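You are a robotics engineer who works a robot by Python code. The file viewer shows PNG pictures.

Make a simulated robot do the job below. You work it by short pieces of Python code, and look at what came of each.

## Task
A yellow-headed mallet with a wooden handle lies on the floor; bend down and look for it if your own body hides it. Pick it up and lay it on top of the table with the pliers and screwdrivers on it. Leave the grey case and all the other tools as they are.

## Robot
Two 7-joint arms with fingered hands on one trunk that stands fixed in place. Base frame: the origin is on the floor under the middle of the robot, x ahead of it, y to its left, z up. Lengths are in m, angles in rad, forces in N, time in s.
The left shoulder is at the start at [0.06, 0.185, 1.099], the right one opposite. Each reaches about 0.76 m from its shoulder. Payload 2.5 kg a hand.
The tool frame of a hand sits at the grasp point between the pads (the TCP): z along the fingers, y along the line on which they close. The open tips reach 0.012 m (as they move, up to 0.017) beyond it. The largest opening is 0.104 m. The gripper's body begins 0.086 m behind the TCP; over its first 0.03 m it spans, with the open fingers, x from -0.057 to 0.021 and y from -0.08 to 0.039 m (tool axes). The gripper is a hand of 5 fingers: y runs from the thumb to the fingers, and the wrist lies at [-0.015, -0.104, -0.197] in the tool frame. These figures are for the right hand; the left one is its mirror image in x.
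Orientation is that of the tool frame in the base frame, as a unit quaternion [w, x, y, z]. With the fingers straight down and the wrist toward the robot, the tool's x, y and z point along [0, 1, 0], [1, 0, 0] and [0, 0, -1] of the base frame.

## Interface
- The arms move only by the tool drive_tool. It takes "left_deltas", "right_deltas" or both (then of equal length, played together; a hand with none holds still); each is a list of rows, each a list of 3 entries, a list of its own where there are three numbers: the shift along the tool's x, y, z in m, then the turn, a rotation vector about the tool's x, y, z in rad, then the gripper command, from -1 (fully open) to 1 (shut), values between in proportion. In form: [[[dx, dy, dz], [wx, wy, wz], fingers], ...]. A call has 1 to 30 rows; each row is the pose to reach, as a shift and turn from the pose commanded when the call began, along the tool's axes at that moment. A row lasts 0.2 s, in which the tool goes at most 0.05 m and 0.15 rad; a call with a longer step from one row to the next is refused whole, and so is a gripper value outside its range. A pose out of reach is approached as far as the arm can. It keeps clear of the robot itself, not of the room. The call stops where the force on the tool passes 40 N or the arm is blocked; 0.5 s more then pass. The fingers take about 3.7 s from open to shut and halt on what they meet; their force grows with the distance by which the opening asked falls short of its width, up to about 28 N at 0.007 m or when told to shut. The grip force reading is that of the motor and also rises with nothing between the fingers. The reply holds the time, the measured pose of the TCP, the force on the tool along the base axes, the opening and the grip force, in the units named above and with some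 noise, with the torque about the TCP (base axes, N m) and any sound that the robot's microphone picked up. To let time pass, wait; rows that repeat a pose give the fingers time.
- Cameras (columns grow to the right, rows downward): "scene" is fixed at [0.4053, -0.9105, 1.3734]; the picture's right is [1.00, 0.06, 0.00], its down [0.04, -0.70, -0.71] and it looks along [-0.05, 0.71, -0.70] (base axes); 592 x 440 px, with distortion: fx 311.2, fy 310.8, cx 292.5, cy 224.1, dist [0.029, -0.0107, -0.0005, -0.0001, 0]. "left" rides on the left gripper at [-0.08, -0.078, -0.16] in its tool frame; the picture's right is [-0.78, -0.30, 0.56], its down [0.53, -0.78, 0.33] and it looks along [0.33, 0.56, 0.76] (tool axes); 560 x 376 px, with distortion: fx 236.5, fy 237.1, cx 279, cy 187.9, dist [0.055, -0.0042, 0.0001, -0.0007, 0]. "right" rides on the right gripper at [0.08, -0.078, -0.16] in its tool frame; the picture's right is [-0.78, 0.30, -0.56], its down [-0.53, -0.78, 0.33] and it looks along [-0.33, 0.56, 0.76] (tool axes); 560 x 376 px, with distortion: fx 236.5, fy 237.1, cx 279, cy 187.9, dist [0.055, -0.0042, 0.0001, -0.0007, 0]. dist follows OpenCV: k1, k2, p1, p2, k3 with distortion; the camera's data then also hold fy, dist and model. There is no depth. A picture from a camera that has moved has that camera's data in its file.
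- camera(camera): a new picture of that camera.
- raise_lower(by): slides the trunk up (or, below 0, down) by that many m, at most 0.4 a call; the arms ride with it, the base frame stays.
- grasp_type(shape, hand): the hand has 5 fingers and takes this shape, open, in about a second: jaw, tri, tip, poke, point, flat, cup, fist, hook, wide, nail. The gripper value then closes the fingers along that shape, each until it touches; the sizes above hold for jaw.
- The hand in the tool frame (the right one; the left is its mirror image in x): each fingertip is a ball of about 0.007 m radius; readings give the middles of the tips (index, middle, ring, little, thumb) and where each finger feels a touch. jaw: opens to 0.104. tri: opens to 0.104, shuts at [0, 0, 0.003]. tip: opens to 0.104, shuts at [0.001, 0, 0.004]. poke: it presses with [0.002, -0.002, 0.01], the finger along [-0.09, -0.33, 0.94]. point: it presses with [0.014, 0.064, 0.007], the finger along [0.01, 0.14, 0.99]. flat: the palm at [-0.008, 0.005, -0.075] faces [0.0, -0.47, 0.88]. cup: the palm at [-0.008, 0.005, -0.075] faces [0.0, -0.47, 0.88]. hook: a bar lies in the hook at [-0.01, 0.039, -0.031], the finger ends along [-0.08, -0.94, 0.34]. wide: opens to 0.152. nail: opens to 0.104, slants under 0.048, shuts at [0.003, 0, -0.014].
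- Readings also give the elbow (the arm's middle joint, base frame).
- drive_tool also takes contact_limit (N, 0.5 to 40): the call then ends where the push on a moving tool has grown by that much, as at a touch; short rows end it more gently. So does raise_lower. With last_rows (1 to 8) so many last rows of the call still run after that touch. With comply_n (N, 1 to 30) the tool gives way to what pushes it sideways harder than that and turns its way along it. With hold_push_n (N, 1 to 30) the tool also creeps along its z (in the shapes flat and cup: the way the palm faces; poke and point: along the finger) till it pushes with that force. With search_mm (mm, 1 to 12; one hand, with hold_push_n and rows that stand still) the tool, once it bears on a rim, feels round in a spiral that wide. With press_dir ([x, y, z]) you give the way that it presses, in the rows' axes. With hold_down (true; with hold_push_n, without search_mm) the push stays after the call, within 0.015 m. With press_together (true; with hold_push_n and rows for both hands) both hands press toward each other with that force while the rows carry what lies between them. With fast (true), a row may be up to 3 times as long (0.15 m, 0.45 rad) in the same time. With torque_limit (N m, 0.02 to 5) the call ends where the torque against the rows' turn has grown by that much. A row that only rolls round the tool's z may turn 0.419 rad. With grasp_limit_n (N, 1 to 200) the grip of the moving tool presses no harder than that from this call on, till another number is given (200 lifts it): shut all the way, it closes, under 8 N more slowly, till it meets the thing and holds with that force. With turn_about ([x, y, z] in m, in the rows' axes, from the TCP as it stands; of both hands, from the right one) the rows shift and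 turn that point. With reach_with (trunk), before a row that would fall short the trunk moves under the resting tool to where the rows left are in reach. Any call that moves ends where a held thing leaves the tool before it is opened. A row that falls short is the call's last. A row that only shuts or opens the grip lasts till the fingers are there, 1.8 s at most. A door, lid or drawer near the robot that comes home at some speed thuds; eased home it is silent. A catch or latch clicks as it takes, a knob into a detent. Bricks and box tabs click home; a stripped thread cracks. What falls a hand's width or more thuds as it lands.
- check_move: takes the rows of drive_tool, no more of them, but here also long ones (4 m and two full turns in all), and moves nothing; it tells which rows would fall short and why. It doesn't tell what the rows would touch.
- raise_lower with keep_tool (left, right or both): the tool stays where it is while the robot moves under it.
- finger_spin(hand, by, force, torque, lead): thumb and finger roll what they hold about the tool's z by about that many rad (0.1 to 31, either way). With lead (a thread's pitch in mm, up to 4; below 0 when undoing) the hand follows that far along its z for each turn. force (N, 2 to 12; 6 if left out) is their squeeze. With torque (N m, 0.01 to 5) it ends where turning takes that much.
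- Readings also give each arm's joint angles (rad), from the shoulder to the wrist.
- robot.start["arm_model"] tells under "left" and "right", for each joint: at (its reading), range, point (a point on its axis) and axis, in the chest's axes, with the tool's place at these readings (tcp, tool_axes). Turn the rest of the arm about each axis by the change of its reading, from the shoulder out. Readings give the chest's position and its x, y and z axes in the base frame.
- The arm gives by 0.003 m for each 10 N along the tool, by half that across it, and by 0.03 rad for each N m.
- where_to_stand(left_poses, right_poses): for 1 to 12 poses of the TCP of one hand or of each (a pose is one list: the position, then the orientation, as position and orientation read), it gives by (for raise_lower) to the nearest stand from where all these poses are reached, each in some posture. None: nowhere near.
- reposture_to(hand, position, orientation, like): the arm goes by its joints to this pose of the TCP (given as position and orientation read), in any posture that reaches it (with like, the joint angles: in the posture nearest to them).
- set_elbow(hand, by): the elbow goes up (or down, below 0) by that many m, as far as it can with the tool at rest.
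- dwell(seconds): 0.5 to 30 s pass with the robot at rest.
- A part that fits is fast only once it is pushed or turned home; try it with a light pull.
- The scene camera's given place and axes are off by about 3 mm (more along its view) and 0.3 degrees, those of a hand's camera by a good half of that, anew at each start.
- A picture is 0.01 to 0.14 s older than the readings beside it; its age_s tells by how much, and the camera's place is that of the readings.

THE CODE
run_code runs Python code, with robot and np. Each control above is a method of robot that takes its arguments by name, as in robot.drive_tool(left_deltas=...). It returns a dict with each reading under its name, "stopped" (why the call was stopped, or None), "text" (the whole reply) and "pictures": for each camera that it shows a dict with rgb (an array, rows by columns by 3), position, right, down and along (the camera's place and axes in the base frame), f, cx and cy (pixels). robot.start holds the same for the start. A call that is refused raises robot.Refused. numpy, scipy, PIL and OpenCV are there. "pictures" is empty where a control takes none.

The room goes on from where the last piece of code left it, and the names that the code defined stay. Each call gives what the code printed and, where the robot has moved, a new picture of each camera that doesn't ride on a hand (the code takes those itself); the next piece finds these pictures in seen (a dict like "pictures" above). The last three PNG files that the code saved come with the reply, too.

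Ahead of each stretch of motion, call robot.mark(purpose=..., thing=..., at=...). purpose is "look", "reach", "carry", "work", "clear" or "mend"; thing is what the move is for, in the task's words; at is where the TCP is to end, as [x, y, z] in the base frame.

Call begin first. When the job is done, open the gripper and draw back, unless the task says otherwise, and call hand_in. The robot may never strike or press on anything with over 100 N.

Request:
begin()

```text
The code runs in /workdir/runs/start0.
clock: 0.0
left_position: [0.5091, 0.0769, 1.0521]
left_orientation: [0.0, 0.707, 0.708, 0.0]
left_force: [0.4, 0.2, 0.4]
left_wrist_torque: [-0.02, -0.01, -0.01]
left_gripper_width: 0.1038
left_grip_force: 0.1
left_shape: jaw
left_fingertips: [[-0.0065, 0.0581, 0.0029], [0.0108, 0.0595, 0.0044], [0.0285, 0.0603, 0.0001], [0.0428, 0.0573, -0.019], [-0.0001, -0.0585, 0.0019]]
left_joint angles: [1.381, 0.312, -0.707, 1.663, 0.737, -2.011, 0.792]
left_elbow: [0.3189, 0.2563, 1.0652]
right_position: [0.3579, -0.3388, 0.9625]
right_orientation: [0.0, 0.706, 0.708, 0.0]
right_force: [0.4, 0.8, 0.2]
right_wrist_torque: [-0.04, -0.01, 0.0]
right_gripper_width: 0.1035
right_grip_force: 0.0
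right_shape: jaw
right_fingertips: [[0.0064, 0.0579, 0.0033], [-0.0109, 0.0586, 0.0036], [-0.0285, 0.059, 0.0003], [-0.043, 0.0572, -0.0189], [-0.0005, -0.0591, 0.002]]
right_joint angles: [-0.297, 1.229, 0.775, 2.253, 1.295, -1.548, 0.424]
right_elbow: [0.0516, -0.4428, 1.0206]
trunk travel left (down, up): [-0.494, 0.446]
chest position: [0.0003, 0.0004, 1.0991]
chest axes: [[1.0, 0.0002, 0.0], [-0.0002, 1.0, 0.0], [0.0, 0.0, 1.0]]
at 0 s; pictures: scene
```

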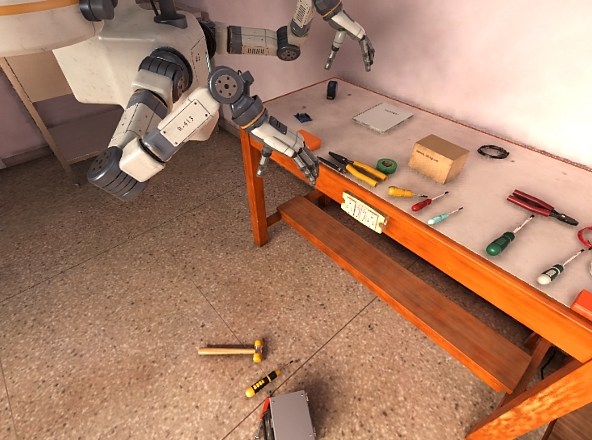

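```python
from PIL import Image
import json
print({k:(v if k not in('pictures',) else list(v.keys())) for k,v in robot.start.items()})
def save(p,name,s=2):
    im=Image.fromarray(np.asarray(p['rgb']).astype(np.uint8)); im=im.resize((im.width*s,im.height*s),Image.LANCZOS); im.save(name)
P={}
for c in ['scene','left','right']:
    r=robot.camera(camera=c); p=r['pictures'][c]; P[c]=p
    print(c,{k:v for k,v in p.items() if k!='rgb'})
    save(p,c+'.png')
```

```text
{'stopped': None, 'text': 'clock: 0.0\nleft_position: [0.5091, 0.0769, 1.0521]\nleft_orientation: [0.0, 0.707, 0.708, 0.0]\nleft_force: [0.4, 0.2, 0.4]\nleft_wrist_torque: [-0.02, -0.01, -0.01]\nleft_gripper_width: 0.1038\nleft_grip_force: 0.1\nleft_shape: jaw\nleft_fingertips: [[-0.0065, 0.0581, 0.0029], [0.0108, 0.0595, 0.0044], [0.0285, 0.0603, 0.0001], [0.0428, 0.0573, -0.019], [-0.0001, -0.0585, 0.0019]]\nleft_joint angles: [1.381, 0.312, -0.707, 1.663, 0.737, -2.011, 0.792]\nleft_elbow: [0.3189, 0.2563, 1.0652]\nright_position: [0.3579, -0.3388, 0.9625]\nright_orientation: [0.0, 0.706, 0.708, 0.0]\nright_force: [0.4, 0.8, 0.2]\nright_wrist_torque: [-0.04, -0.01, 0.0]\nright_gripper_width: 0.1035\nright_grip_force: 0.0\nright_shape: jaw\nright_fingertips: [[0.0064, 0.0579, 0.0033], [-0.0109, 0.0586, 0.0036], [-0.0285, 0.059, 0.0003], [-0.043, 0.0572, -0.0189], [-0.0005, -0.0591, 0.002]]\nright_joint angles: [-0.297, 1.229, 0.775, 2.253, 1.295, -1.548, 0.424]\nright_elbow: [0.0516, -0.4428, 1.0206]\ntrunk travel left (down, up): [-0.494, 0.446]\nchest position: [0.0003, 0.0004, 1.0991]\nchest axes: [[1.0, 0.0002, 0.0], [-0.0002, 1.0, 0.0], [0.0, 0.0, 1.0]]', 'clock': 0.0, 'left_position': [0.5091, 0.0769, 1.0521], 'left_orientation': [0.0, 0.707, 0.708, 0.0], 'left_force': [0.4, 0.2, 0.4], 'left_wrist_torque':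 [-0.02, -0.01, -0.01], 'left_gripper_width': 0.1038, 'left_grip_force': 0.1, 'left_shape': 'jaw', 'left_fingertips': [[-0.0065, 0.0581, 0.0029], [0.0108, 0.0595, 0.0044], [0.0285, 0.0603, 0.0001], [0.0428, 0.0573, -0.019], [-0.0001, -0.0585, 0.0019]], 'left_joint angles': [1.381, 0.312, -0.707, 1.663, 0.737, -2.011, 0.792], 'left_elbow': [0.3189, 0.2563, 1.0652], 'right_position': [0.3579, -0.3388, 0.9625], 'right_orientation': [0.0, 0.706, 0.708, 0.0], 'right_force': [0.4, 0.8, 0.2], 'right_wrist_torque': [-0.04, -0.01, 0.0], 'right_gripper_width': 0.1035, 'right_grip_force': 0.0, 'right_shape': 'jaw', 'right_fingertips': [[0.0064, 0.0579, 0.0033], [-0.0109, 0.0586, 0.0036], [-0.0285, 0.059, 0.0003], [-0.043, 0.0572, -0.0189], [-0.0005, -0.0591, 0.002]], 'right_joint angles': [-0.297, 1.229, 0.775, 2.253, 1.295, -1.548, 0.424], 'right_elbow': [0.0516, -0.4428, 1.0206], 'trunk travel left (down, up)': [-0.494, 0.446], 'chest position': [0.0003, 0.0004, 1.0991], 'chest axes': [[1.0, 0.0002, 0.0], [-0.0002, 1.0, 0.0], [0.0, 0.0, 1.0]], 'pictures': ['scene', 'right', 'left'], 'arm_model': {'left': {'at': [1.38056, 0.31172, -0.70703, 1.66278, 0.73723, -2.0101, 0.79151], 'range': [[-1.15192, 2.96706], [-0.40143, 2.56563], [-2.56563, 2.56563], [0.03491, 2.51327], [-2.86234, 2.86234], [-2.00713, 2.00713], [-3.00197, 3.00197]], 'point': [[0.06, 0.1262, 0.0], [0.06, 0.185, 0.0], [0.1357, 0.2098, -0.0146], [0.3191, 0.2555, -0.0344], [0.3594, 0.2069, 0.0234], [0.404, 0.093, 0.1511], [0.4371, 0.093, 0.1072]], 'axis': [[0.0, -1.0, 0.0], [0.1892, 0.0, 0.9819], [-0.9346, -0.3068, 0.1801], [0.1061, -0.7236, -0.682], [-0.2523, 0.6438, -0.7224], [-0.568, -0.7029, -0.4281], [-0.6018, -0.0002, 0.7987]], 'slides': [False, False, False, False, False, False, False], 'tcp': [0.5084, 0.0781, -0.0462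], 'tool_axes': [[-0.0003, 1.0, 0.0], [1.0, 0.0003, -0.0001], [-0.0001, 0.0, -1.0]]}, 'right': {'at': [-0.29653, 1.22854, 0.77475, 2.25409, 1.29434, -1.54758, 0.42394], 'range': [[-1.15192, 2.96706], [-0.40143, 2.56563], [-2.56563, 2.56563], [0.03491, 2.51327], [-2.86234, 2.86234], [-2.00713, 2.00713], [-3.00197, 3.00197]], 'point': [[0.06, -0.1262, 0.0], [0.06, -0.185, 0.0], [0.0521, -0.2613, -0.026], [0.051, -0.444, -0.0783], [0.1222, -0.4273, -0.0339], [0.2533, -0.3544, 0.0597], [0.2864, -0.3543, 0.0158]], 'axis': [[0.0, -1.0, 0.0], [-0.9563, 0.0, 0.2922], [-0.0981, -0.942, -0.321], [-0.4723, -0.2399, 0.8482], [0.7413, 0.4125, 0.5295], [0.3298, -0.9109, 0.2479], [0.6017, 0.0005, -0.7987]], 'slides': [False, False, False, False, False, False, False], 'tcp': [0.3577, -0.3393, -0.1375], 'tool_axes': [[-0.0014, 1.0, -0.0004], [1.0, 0.0014, -0.0002], [-0.0002, -0.0004, -1.0]]}}}
scene {'position': array([ 0.4053, -0.9105,  1.3734]), 'right': array([0.998 , 0.0639, 0.    ]), 'down': array([ 0.0447, -0.6992, -0.7135]), 'along': array([-0.0456,  0.7121, -0.7006]), 'f': 311.2, 'cx': 292.5, 'cy': 224.1, 'fy': 310.8, 'dist': array([ 0.029 , -0.0107, -0.0005, -0.0001,  0.    ]), 'model': 'radial', 'age_s': 0.04}
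left {'position': array([ 0.4304, -0.0014,  1.2142]), 'right': array([-0.2966, -0.7761, -0.5564]), 'down': array([-0.7771,  0.5347, -0.3318]), 'along': array([ 0.5551,  0.334 , -0.7619]), 'f': 236.5, 'cx': 279.0, 'cy': 187.9, 'fy': 237.1, 'dist': array([ 0.055 , -0.0042,  0.0001, -0.0007,  0.    ]), 'model': 'radial', 'age_s': 0.022}
right {'position': array([ 0.2799, -0.258 ,  1.1208]), 'right': array([ 0.2961, -0.7754,  0.5578]), 'down': array([-0.7759, -0.5359, -0.3331]), 'along': array([ 0.5571, -0.3341, -0.7603]), 'f': 236.5, 'cx': 279.0, 'cy': 187.9, 'fy': 237.1, 'dist': array([ 0.055 , -0.0042,  0.0001, -0.0007,  0.    ]), 'model': 'radial', 'age_s': 0.032}
at 0 s; pictures: scene.png, left.png, right.png
```

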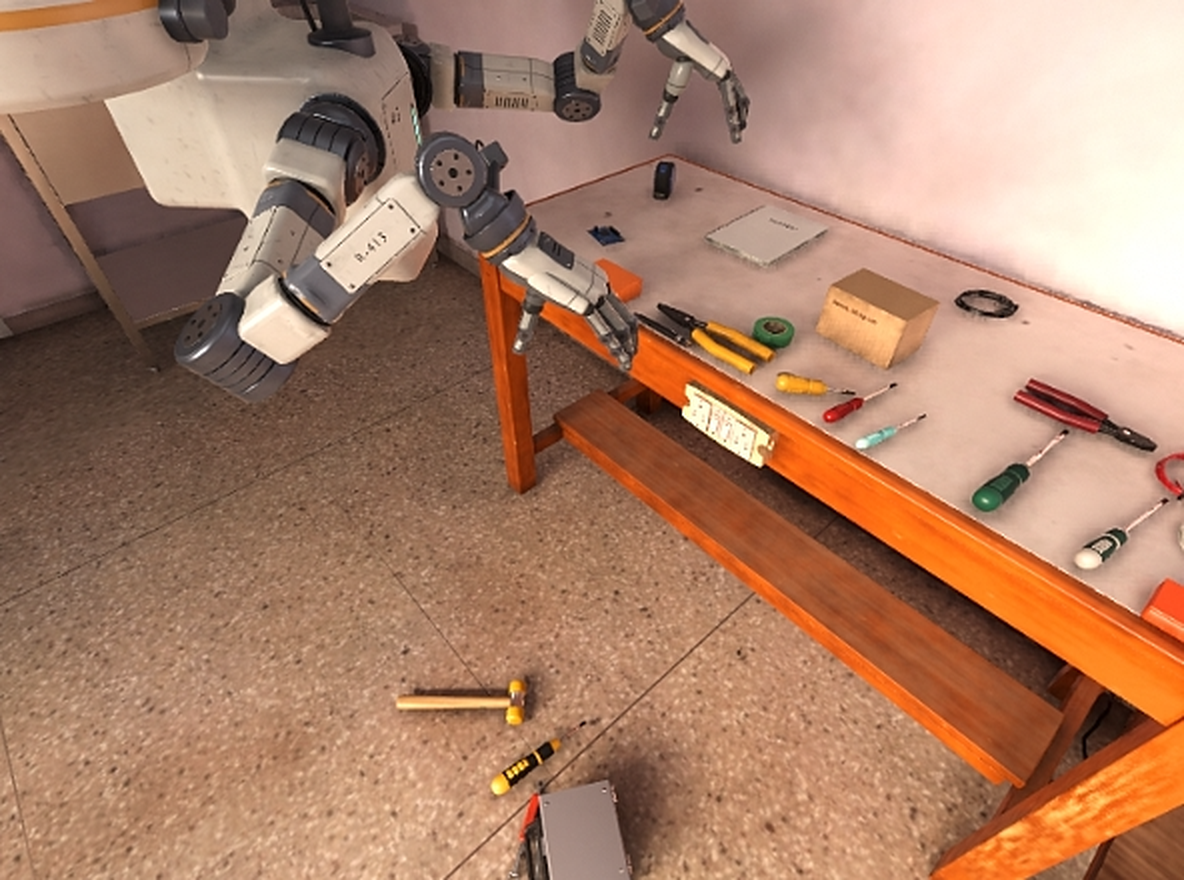

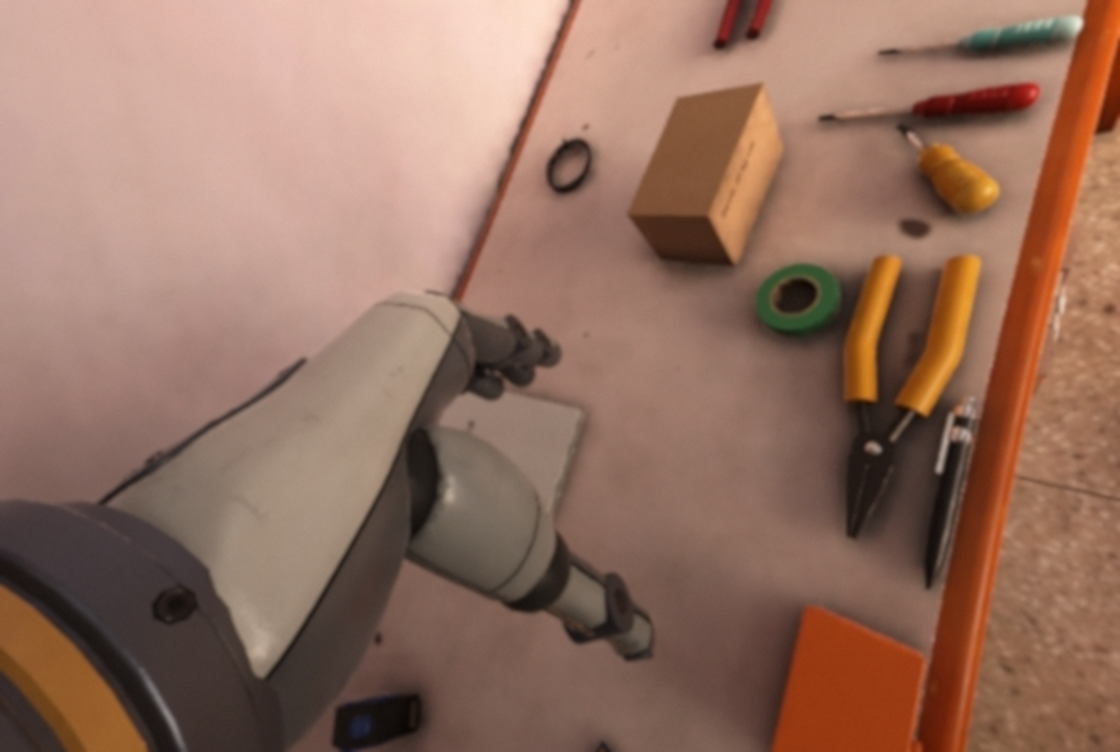

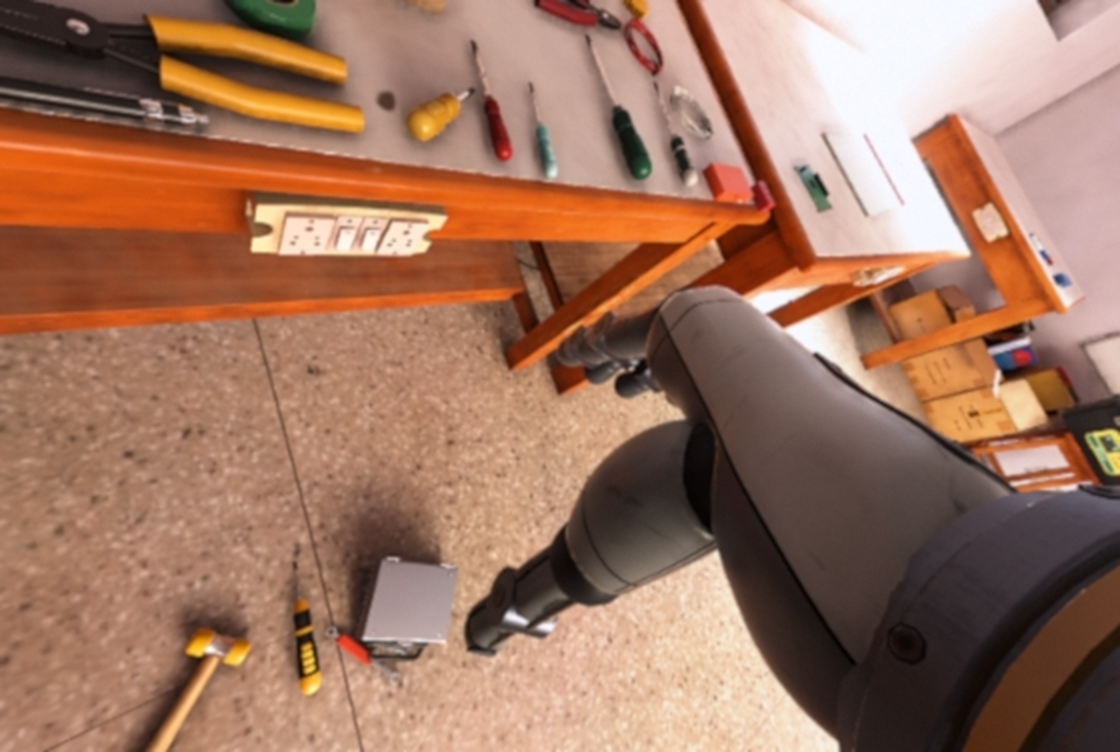

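```python
import cv2
from scipy.spatial.transform import Rotation as Rot
def K(p): return np.array([[p['f'],0,p['cx']],[0,p.get('fy',p['f']),p['cy']],[0,0,1.]])
def RC(p): return np.array([p['right'],p['down'],p['along']]).T
def ray(p,u,v):
    n=cv2.undistortPoints(np.array([[[u,v]]],float),K(p),np.array(p['dist'],float))[0,0]
    d=RC(p)@np.array([n[0],n[1],1.]); return np.array(p['position'],float),d/np.linalg.norm(d)
def onz(p,u,v,z):
    o,d=ray(p,u,v); return o+d*(z-o[2])/d[2]
def proj(p,X):
    X=np.atleast_2d(np.array(X,float)); c=(X-np.array(p['position']))@RC(p)
    uv,_=cv2.projectPoints(c,np.zeros(3),np.zeros(3),K(p),np.array(p['dist'],float)); return uv[:,0]
def tri(*obs):
    A=np.zeros((3,3));b=np.zeros(3);rs=[]
    for p,u,v in obs:
        o,d=ray(p,u,v);M=np.eye(3)-np.outer(d,d);A+=M;b+=M@o;rs.append((o,M))
    X=np.linalg.solve(A,b);return X,[float(np.linalg.norm(M@(X-o))) for o,M in rs]
from PIL import ImageDraw
def crop(p,box,name,s=8,step=10,pts=None):
    x0,y0,x1,y1=box
    im=Image.fromarray(np.asarray(p['rgb']).astype(np.uint8)).crop(box).resize(((x1-x0)*s,(y1-y0)*s),Image.BICUBIC)
    d=ImageDraw.Draw(im)
    for x in range((x0//step+1)*step,x1,step):
        X=(x-x0+.5)*s; d.line([(X,0),(X,8)],fill=(0,255,255)); d.text((X+2,8),str(x),fill=(0,255,255))
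        for y in range((y0//step+1)*step,y1,step):
            Y=(y-y0+.5)*s; d.ellipse([X-1,Y-1,X+1,Y+1],fill=(0,255,255))
    for y in range((y0//step+1)*step,y1,step):
        Y=(y-y0+.5)*s; d.line([(0,Y),(8,Y)],fill=(0,255,255)); d.text((10,Y-4),str(y),fill=(0,255,255))
    if pts is not None:
        for u,v in pts:
            X=(u-x0+.5)*s;Y=(v-y0+.5)*s; d.ellipse([X-4,Y-4,X+4,Y+4],outline=(255,0,255),width=2)
    im.save(name)
crop(P['scene'],(185,325,325,440),'a.png',8)
crop(P['right'],(60,265,240,376),'b.png',6)
crop(P['scene'],(230,60,592,330),'c.png',4,20)
```

```text
at 0 s; pictures: a.png, b.png, c.png
```

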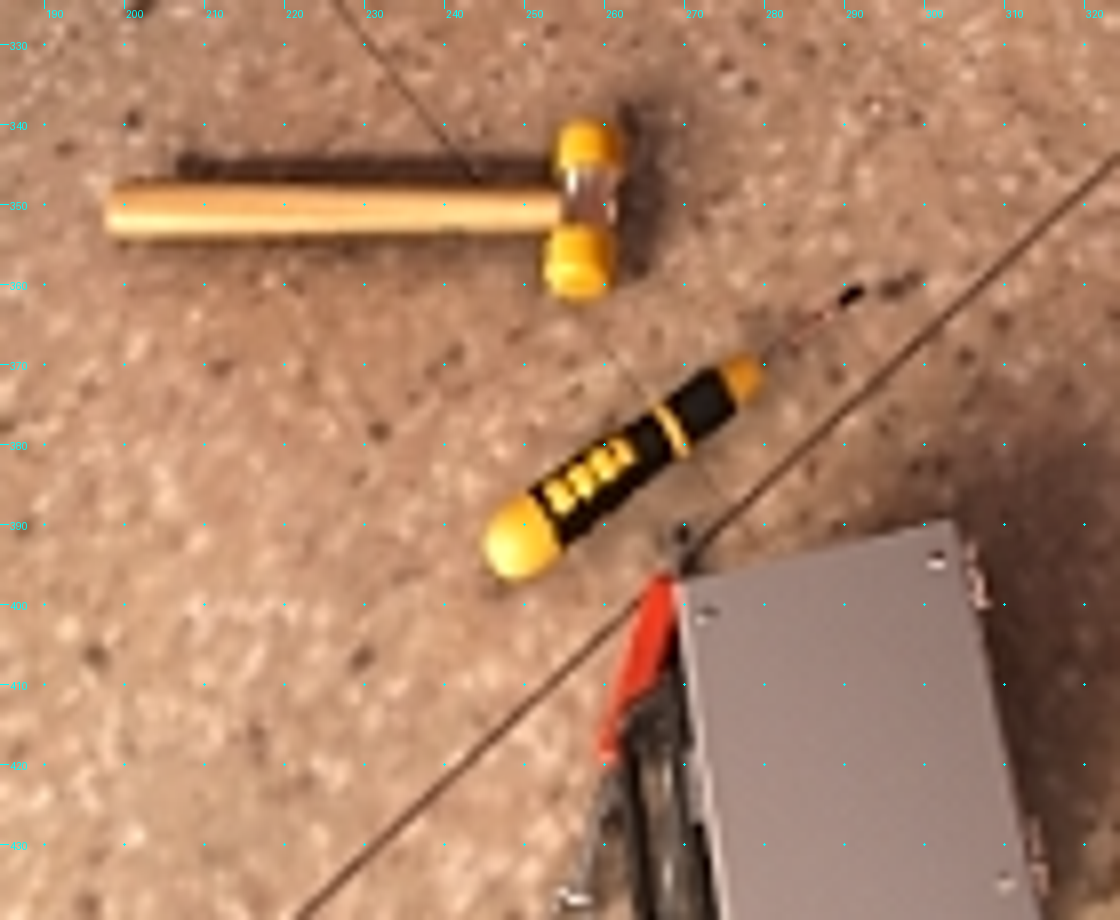

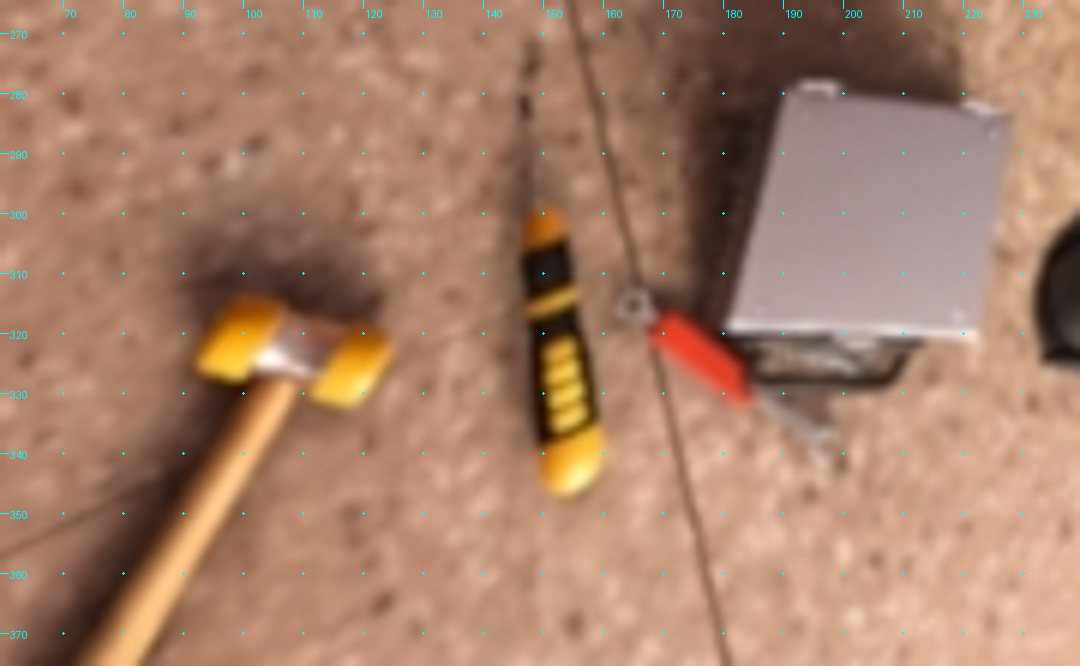

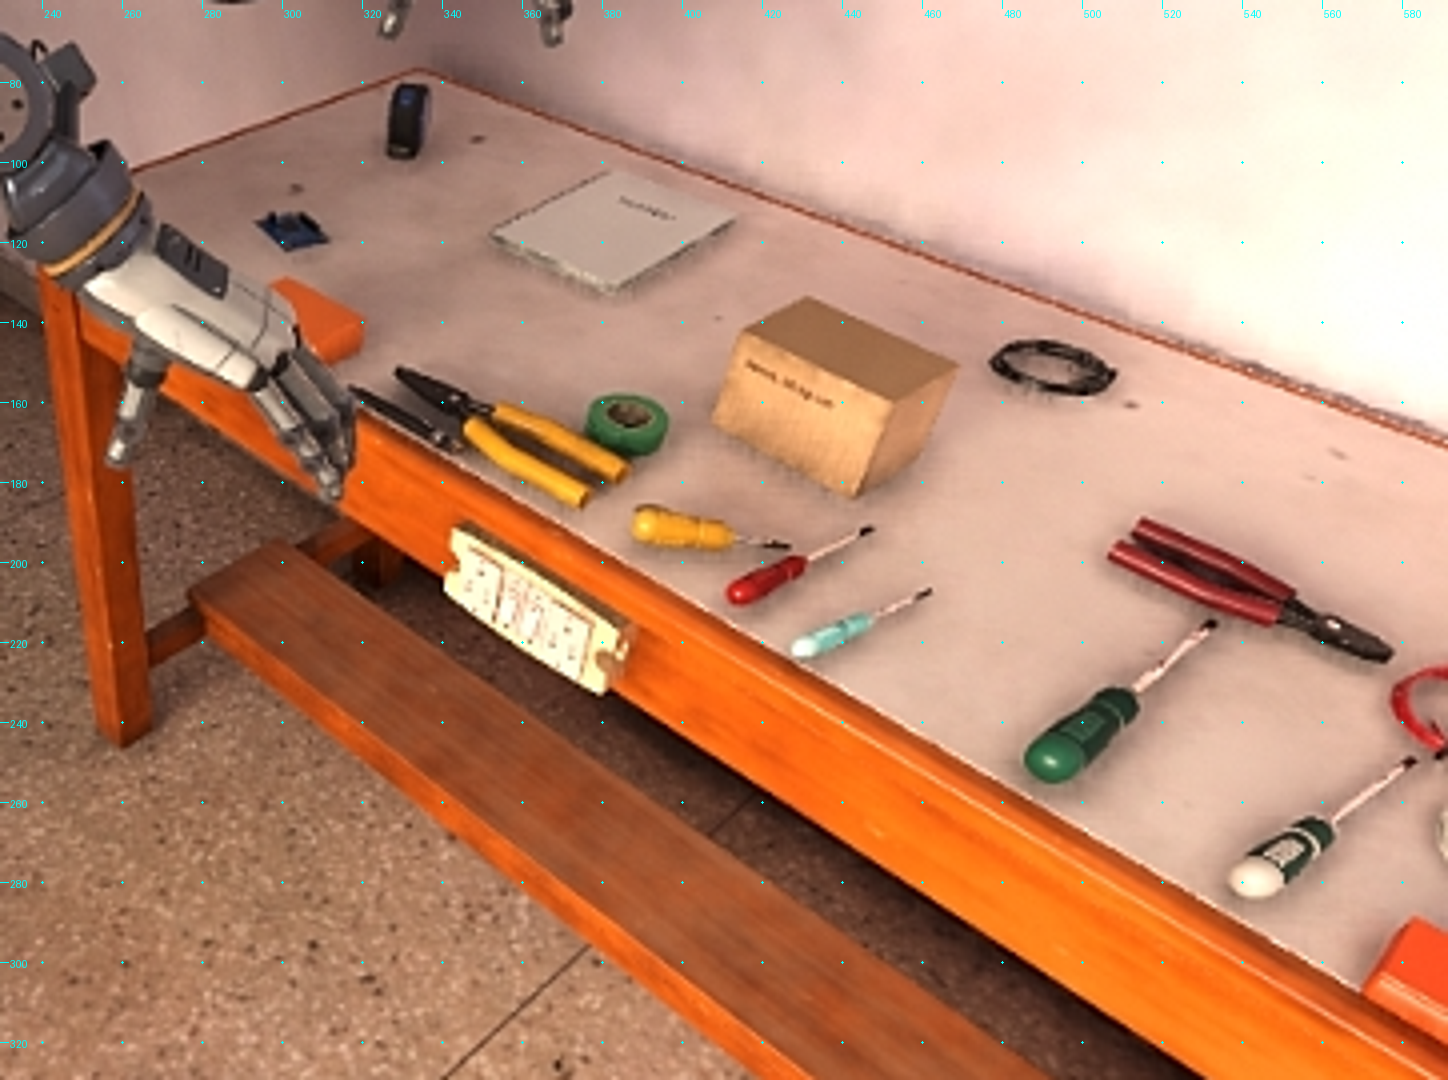

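```python
np.set_printoptions(precision=4,suppress=True)
S,L,Rr=P['scene'],P['left'],P['right']
print('head',tri((S,257.7,350.5),(Rr,108.5,323)))
print('scr butt',tri((S,249.5,392),(Rr,154.5,342)))
print('scr tip',tri((S,291,361),(Rr,147,282)))
print('case c1',tri((S,303.5,389.5),(Rr,190,279.5)))
print('case c2',tri((S,269,397),(Rr,180.5,319.5)))
for z in (0.012,0.018):
    print('handle end',onz(S,198,350.7,z),'neck',onz(S,253,350.5,z),'head',onz(S,257.7,350.5,z),onz(S,258,339.5,z),onz(S,256.5,362,z))
    print('  right cam',onz(Rr,108.5,323,z),onz(Rr,78,375,z))
print('handle w',onz(S,210,346.7,.012),onz(S,210,354.3,.012),onz(S,245,347.8,.012),onz(S,245,353.3,.012))
print('head d',onz(S,252.5,357,.017),onz(S,261,357,.017))
# table
print('red tip',tri((S,446.5,192),(L,411,59),(Rr,236.5,21)))
print('cyan tip',tri((S,461,207.3),(L,441,26),(Rr,265.5,42)))
print('yel tip',tri((S,425,195.5),(L,450,63),(Rr,236,45)))
print('green tip',tri((S,532.5,215.3),(Rr,293.5,18)))
print('plier pivot',tri((S,344,159.5),(L,436.5,224),(Rr,39,14)))
print('box corner',tri((S,452,160.5),(L,381,42)), tri((S,414.5,142.5),(L,354,107)),tri((S,431,133.5),(L,314,106.5)))
print('leg foot',onz(S,260,246,0),onz(S,467,438,0),onz(Rr,256,185,0))
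```

```text
head (array([ 0.218 , -0.3336,  0.0208]), [0.002128541195149093, 0.0021285411951491523])
scr butt (array([ 0.2084, -0.5008,  0.0216]), [0.0008318817050578727, 0.0008318817050578425])
scr tip (array([ 0.3661, -0.3687,  0.0195]), [0.0019152246547484689, 0.0019152246547483932])
case c1 (array([ 0.4229, -0.4968,  0.0812]), [0.0019204114838253558, 0.0019204114838252727])
case c2 (array([ 0.2938, -0.5326,  0.0857]), [0.0010212545186201855, 0.0010212545186201582])
handle end [-0.0468 -0.3468  0.012 ] neck [ 0.194  -0.3315  0.012 ] head [ 0.2146 -0.3302  0.012 ] [ 0.2087 -0.2805  0.012 ] [ 0.2167 -0.3796  0.012 ]
  right cam [ 0.2196 -0.3339  0.012 ] [ 0.0841 -0.3435  0.012 ]
handle end [-0.0448 -0.3493  0.018 ] neck [ 0.1949 -0.334   0.018 ] head [ 0.2155 -0.3327  0.018 ] [ 0.2096 -0.2833  0.018 ] [ 0.2175 -0.382   0.018 ]
  right cam [ 0.2199 -0.3334  0.018 ] [ 0.0851 -0.343   0.018 ]
handle w [ 0.0011 -0.3261  0.012 ] [ 0.0097 -0.3592  0.012 ] [ 0.1568 -0.3217  0.012 ] [ 0.161  -0.3458  0.012 ]
head d [ 0.197  -0.3617  0.017 ] [ 0.2337 -0.3594  0.017 ]
red tip (array([ 0.8034, -0.1724,  0.8038]), [0.0015213534638166104, 0.0010030506153984207, 0.0006488368869856495])
cyan tip (array([ 0.823 , -0.2393,  0.8041]), [0.0019149457027537481, 0.0009762081267236189, 0.0014908320335847494])
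yel tip (array([ 0.736 , -0.1995,  0.809 ]), [0.001550546648736329, 0.0011029173851831407, 0.002385458426302696])
green tip (array([ 0.9985, -0.2614,  0.8047]), [0.0017871823533189587, 0.0017871823533189934])
plier pivot (array([ 0.5154, -0.0332,  0.8132]), [0.0016745197699675936, 0.0009518183192898169, 0.0013614198908322142])
box corner (array([ 0.803 , -0.131 ,  0.8839]), [0.000874192854227909, 0.0008741928542278833]) (array([ 0.7201, -0.0374,  0.8847]), [0.00019503874580811798, 0.0001950387458082023]) (array([0.7802, 0.0156, 0.8868]), [0.001274835298956997, 0.0012748352989570698])
leg foot [ 0.1371  0.2897 -0.    ] [ 1.0268 -0.5939  0.    ] [ 1.0237 -0.6068  0.    ]
at 0 s; pictures: none, as the robot has not moved
```

```python
def ortho(p,z,xr,yr,name=None,res=0.00125,grid=0.1,pts=None,lines=None):
    xs=np.arange(xr[0],xr[1],res); ys=np.arange(yr[1],yr[0],-res)
    X,Y=np.meshgrid(xs,ys); W=np.stack([X.ravel(),Y.ravel(),np.full(X.size,z)],1)
    c=(W-np.array(p['position']))@RC(p); x=c[:,0]/c[:,2];y=c[:,1]/c[:,2]
    k1,k2,p1,p2,k3=p['dist']; r2=x*x+y*y; f=1+k1*r2+k2*r2*r2
    u=(x*f+2*p1*x*y+p2*(r2+2*x*x))*p['f']+p['cx']; v=(y*f+p1*(r2+2*y*y)+2*p2*x*y)*p['fy']+p['cy']
    bad=(c[:,2]<0.01)|(r2>2.5); u[bad]=-9
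    im=cv2.remap(np.asarray(p['rgb']).astype(np.uint8),u.reshape(X.shape).astype(np.float32),v.reshape(X.shape).astype(np.float32),cv2.INTER_CUBIC)
    im=Image.fromarray(im); d=ImageDraw.Draw(im,'RGBA')
    px=lambda q:((q[0]-xr[0])/res,(yr[1]-q[1])/res)
    for gx in np.arange(np.ceil(xr[0]/grid)*grid,xr[1],grid):
        d.line([px((gx,yr[0])),px((gx,yr[1]))],fill=(0,255,255,70)); d.text((px((gx,0))[0]+2,2),'%.2f'%gx,fill=(0,255,255))
    for gy in np.arange(np.ceil(yr[0]/grid)*grid,yr[1],grid):
        d.line([px((xr[0],gy)),px((xr[1],gy))],fill=(0,255,255,70)); d.text((2,px((0,gy))[1]+2),'%.2f'%gy,fill=(0,255,255))
    for q in (pts if pts is not None else []):
        a,b=px(q); d.ellipse([a-4,b-4,a+4,b+4],outline=(255,0,255),width=2)
    for l in (lines or []): d.line([px(q) for q in l],fill=(0,0,255),width=2)
    if name: im.save(name)
    return im
ortho(S,0.80,(0,1.4),(-0.7,0.8),'a.png');ortho(L,0.80,(0,1.4),(-0.7,0.8),'b.png');ortho(S,0.015,(-0.3,0.7),(-0.8,0.2),'c.png',0.001)
```

```text
at 0 s; pictures: a.png, b.png, c.png
```

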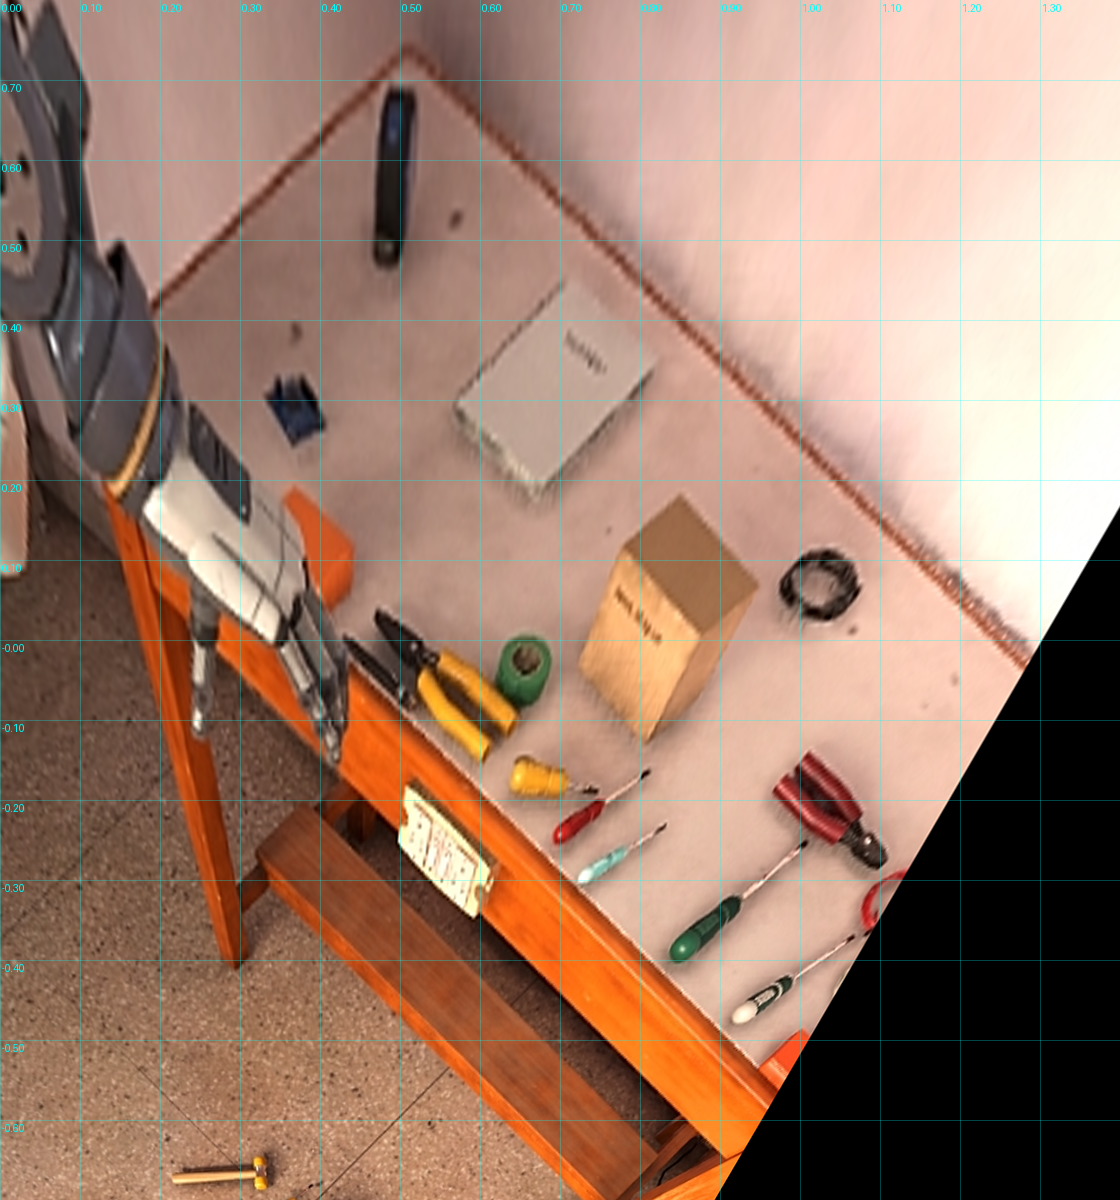

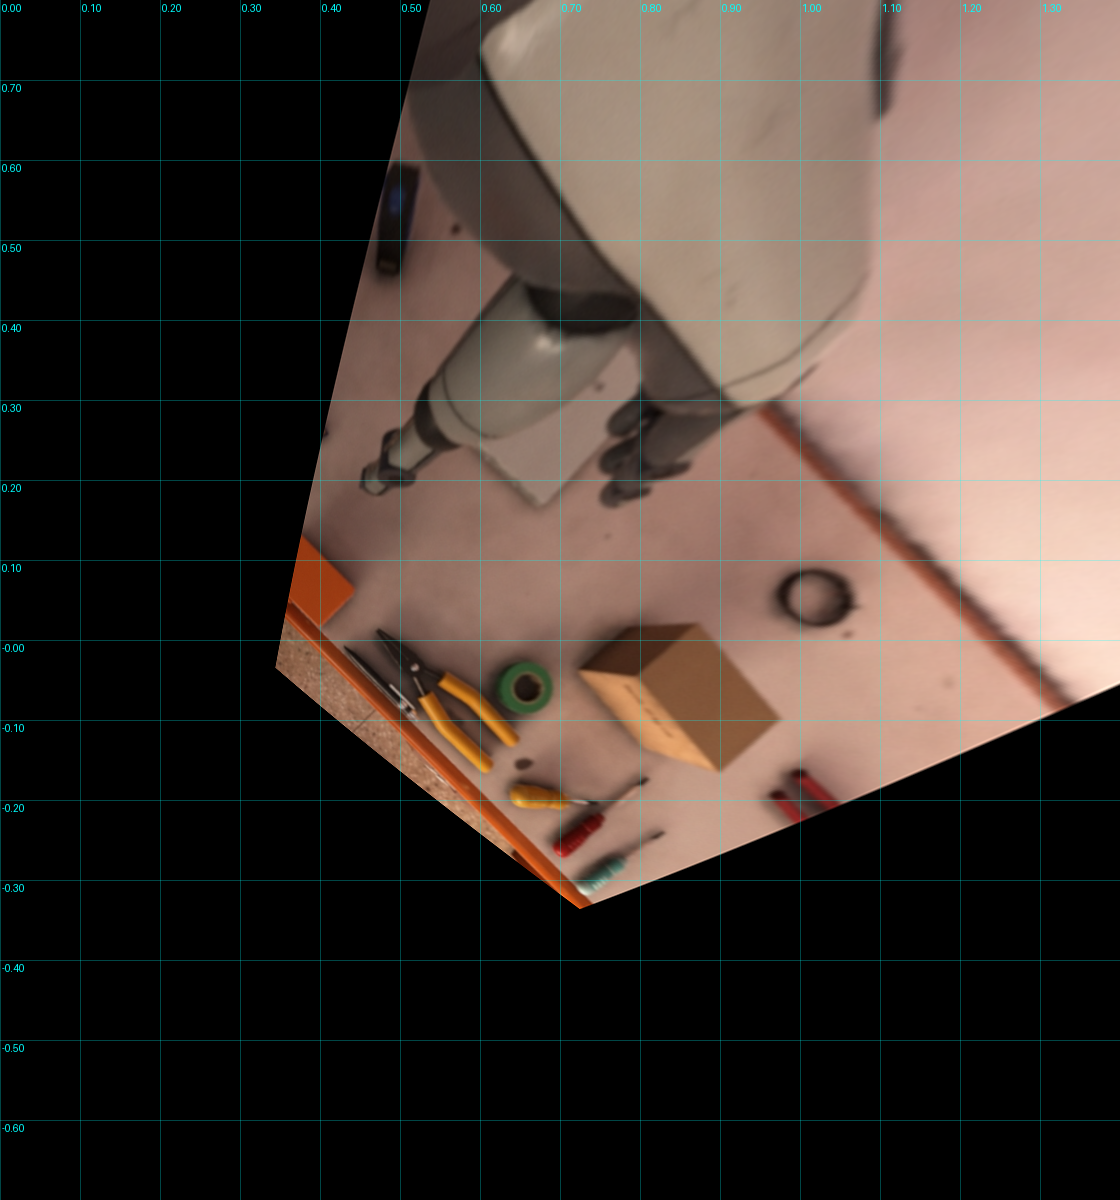

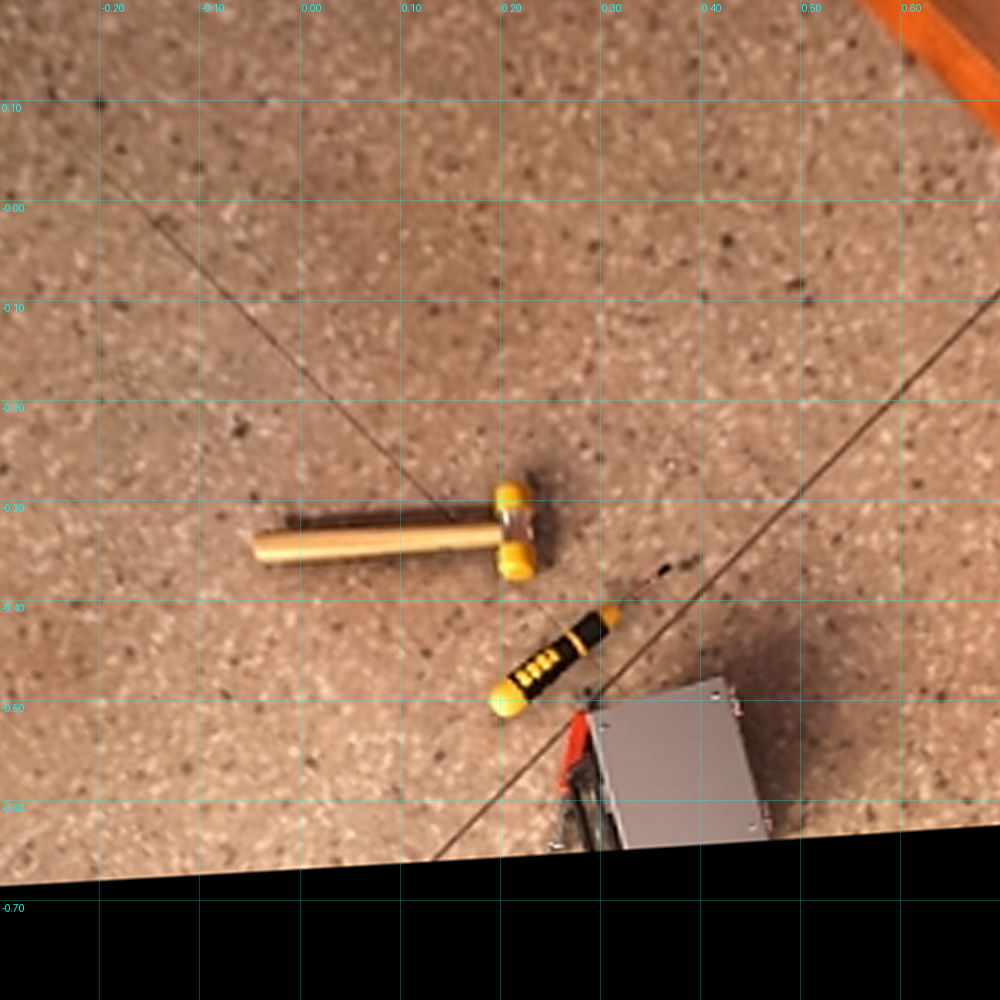

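```python
AM=robot.start['arm_model']
def fk(side,q,chest=(0,0,1.0991)):
    m=AM[side]; R=np.eye(3); t=np.zeros(3); pts=[];axs=[]
    for i in range(7):
        p=np.array(m['point'][i]);a=np.array(m['axis'][i]);a=a/np.linalg.norm(a)
        pts.append(R@p+t+chest);axs.append(R@a)
        Ri=Rot.from_rotvec(a*(q[i]-m['at'][i])).as_matrix()
        t=t+R@(p-Ri@p);R=R@Ri
    T=R@np.array(m['tcp'])+t+chest; RT=R@np.array(m['tool_axes']).T
    return T,RT,np.array(pts),np.array(axs)
for s in('left','right'):
    T,RT,pts,axs=fk(s,np.zeros(7),np.zeros(3));print(s,T,'\n',RT,'\n',pts,'\n',axs)
print('beige leg',onz(S,77,185,0),'wall base',onz(S,0,168,0),onz(S,50,158,0),onz(S,222,128,0),onz(S,238,138,0))
crop(S,(0,0,300,220),'a.png',4,20)
ortho(S,0.0,(-1.5,1.2),(-0.8,1.6),'b.png',0.0025,0.2)
ortho(Rr,0.80,(0.2,1.2),(-0.7,0.2),'c.png',0.001)
def quat(R):
    x,y,z,w=Rot.from_matrix(R).as_quat();return [float(w),float(x),float(y),float(z)]
def mat(q): return Rot.from_quat([q[1],q[2],q[3],q[0]]).as_matrix()
R0=np.array([[0,1,0],[1,0,0],[0,0,-1.]]).T
def Ryaw(deg): return Rot.from_euler('z',deg,degrees=True).as_matrix()@R0
print(robot.where_to_stand(right_poses=[[0.16,-0.336,0.014]+quat(Ryaw(-86.3))])['text'])
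print(robot.where_to_stand(right_poses=[[0.51,0.18,0.815]+quat(Ryaw(45))])['text'])
```

```text
left [ 0.0244  0.1701 -0.7504] 
 [[ 0.      0.7985 -0.6019]
 [ 1.      0.0001  0.0001]
 [ 0.0001 -0.6019 -0.7985]] 
 [[ 0.06    0.1262  0.    ]
 [ 0.06    0.185   0.    ]
 [ 0.06    0.185  -0.081 ]
 [ 0.0799  0.1851 -0.27  ]
 [ 0.0599  0.1851 -0.3532]
 [ 0.0598  0.185  -0.53  ]
 [ 0.0598  0.185  -0.585 ]] 
 [[ 0.     -1.      0.    ]
 [ 1.      0.     -0.0001]
 [ 0.0001 -0.0001  1.    ]
 [-0.     -1.     -0.0001]
 [ 0.0002 -0.0001  1.    ]
 [-0.0001 -1.     -0.0001]
 [ 0.0001 -0.0001  1.    ]]
right [ 0.0246 -0.17   -0.7503] 
 [[-0.0001  0.7986 -0.6019]
 [ 1.      0.0001 -0.    ]
 [ 0.0001 -0.6019 -0.7986]] 
 [[ 0.06   -0.1262  0.    ]
 [ 0.06   -0.185   0.    ]
 [ 0.06   -0.185  -0.081 ]
 [ 0.0799 -0.185  -0.27  ]
 [ 0.0599 -0.185  -0.3532]
 [ 0.0598 -0.185  -0.53  ]
 [ 0.0599 -0.185  -0.585 ]] 
 [[ 0.     -1.      0.    ]
 [-1.      0.      0.    ]
 [-0.      0.     -1.    ]
 [ 0.     -1.     -0.0001]
 [-0.0002  0.     -1.    ]
 [ 0.0001 -1.     -0.    ]
 [-0.0001  0.     -1.    ]]
beige leg [-1.2421  0.784   0.    ] wall base [-1.9266  0.947   0.    ] [-1.6415  1.1061  0.    ] [-0.4069  1.6961  0.    ] [-0.2277  1.5274  0.    ]
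by: -0.4
by: None
at 0 s; pictures: scene, a.png, b.png, c.png
```

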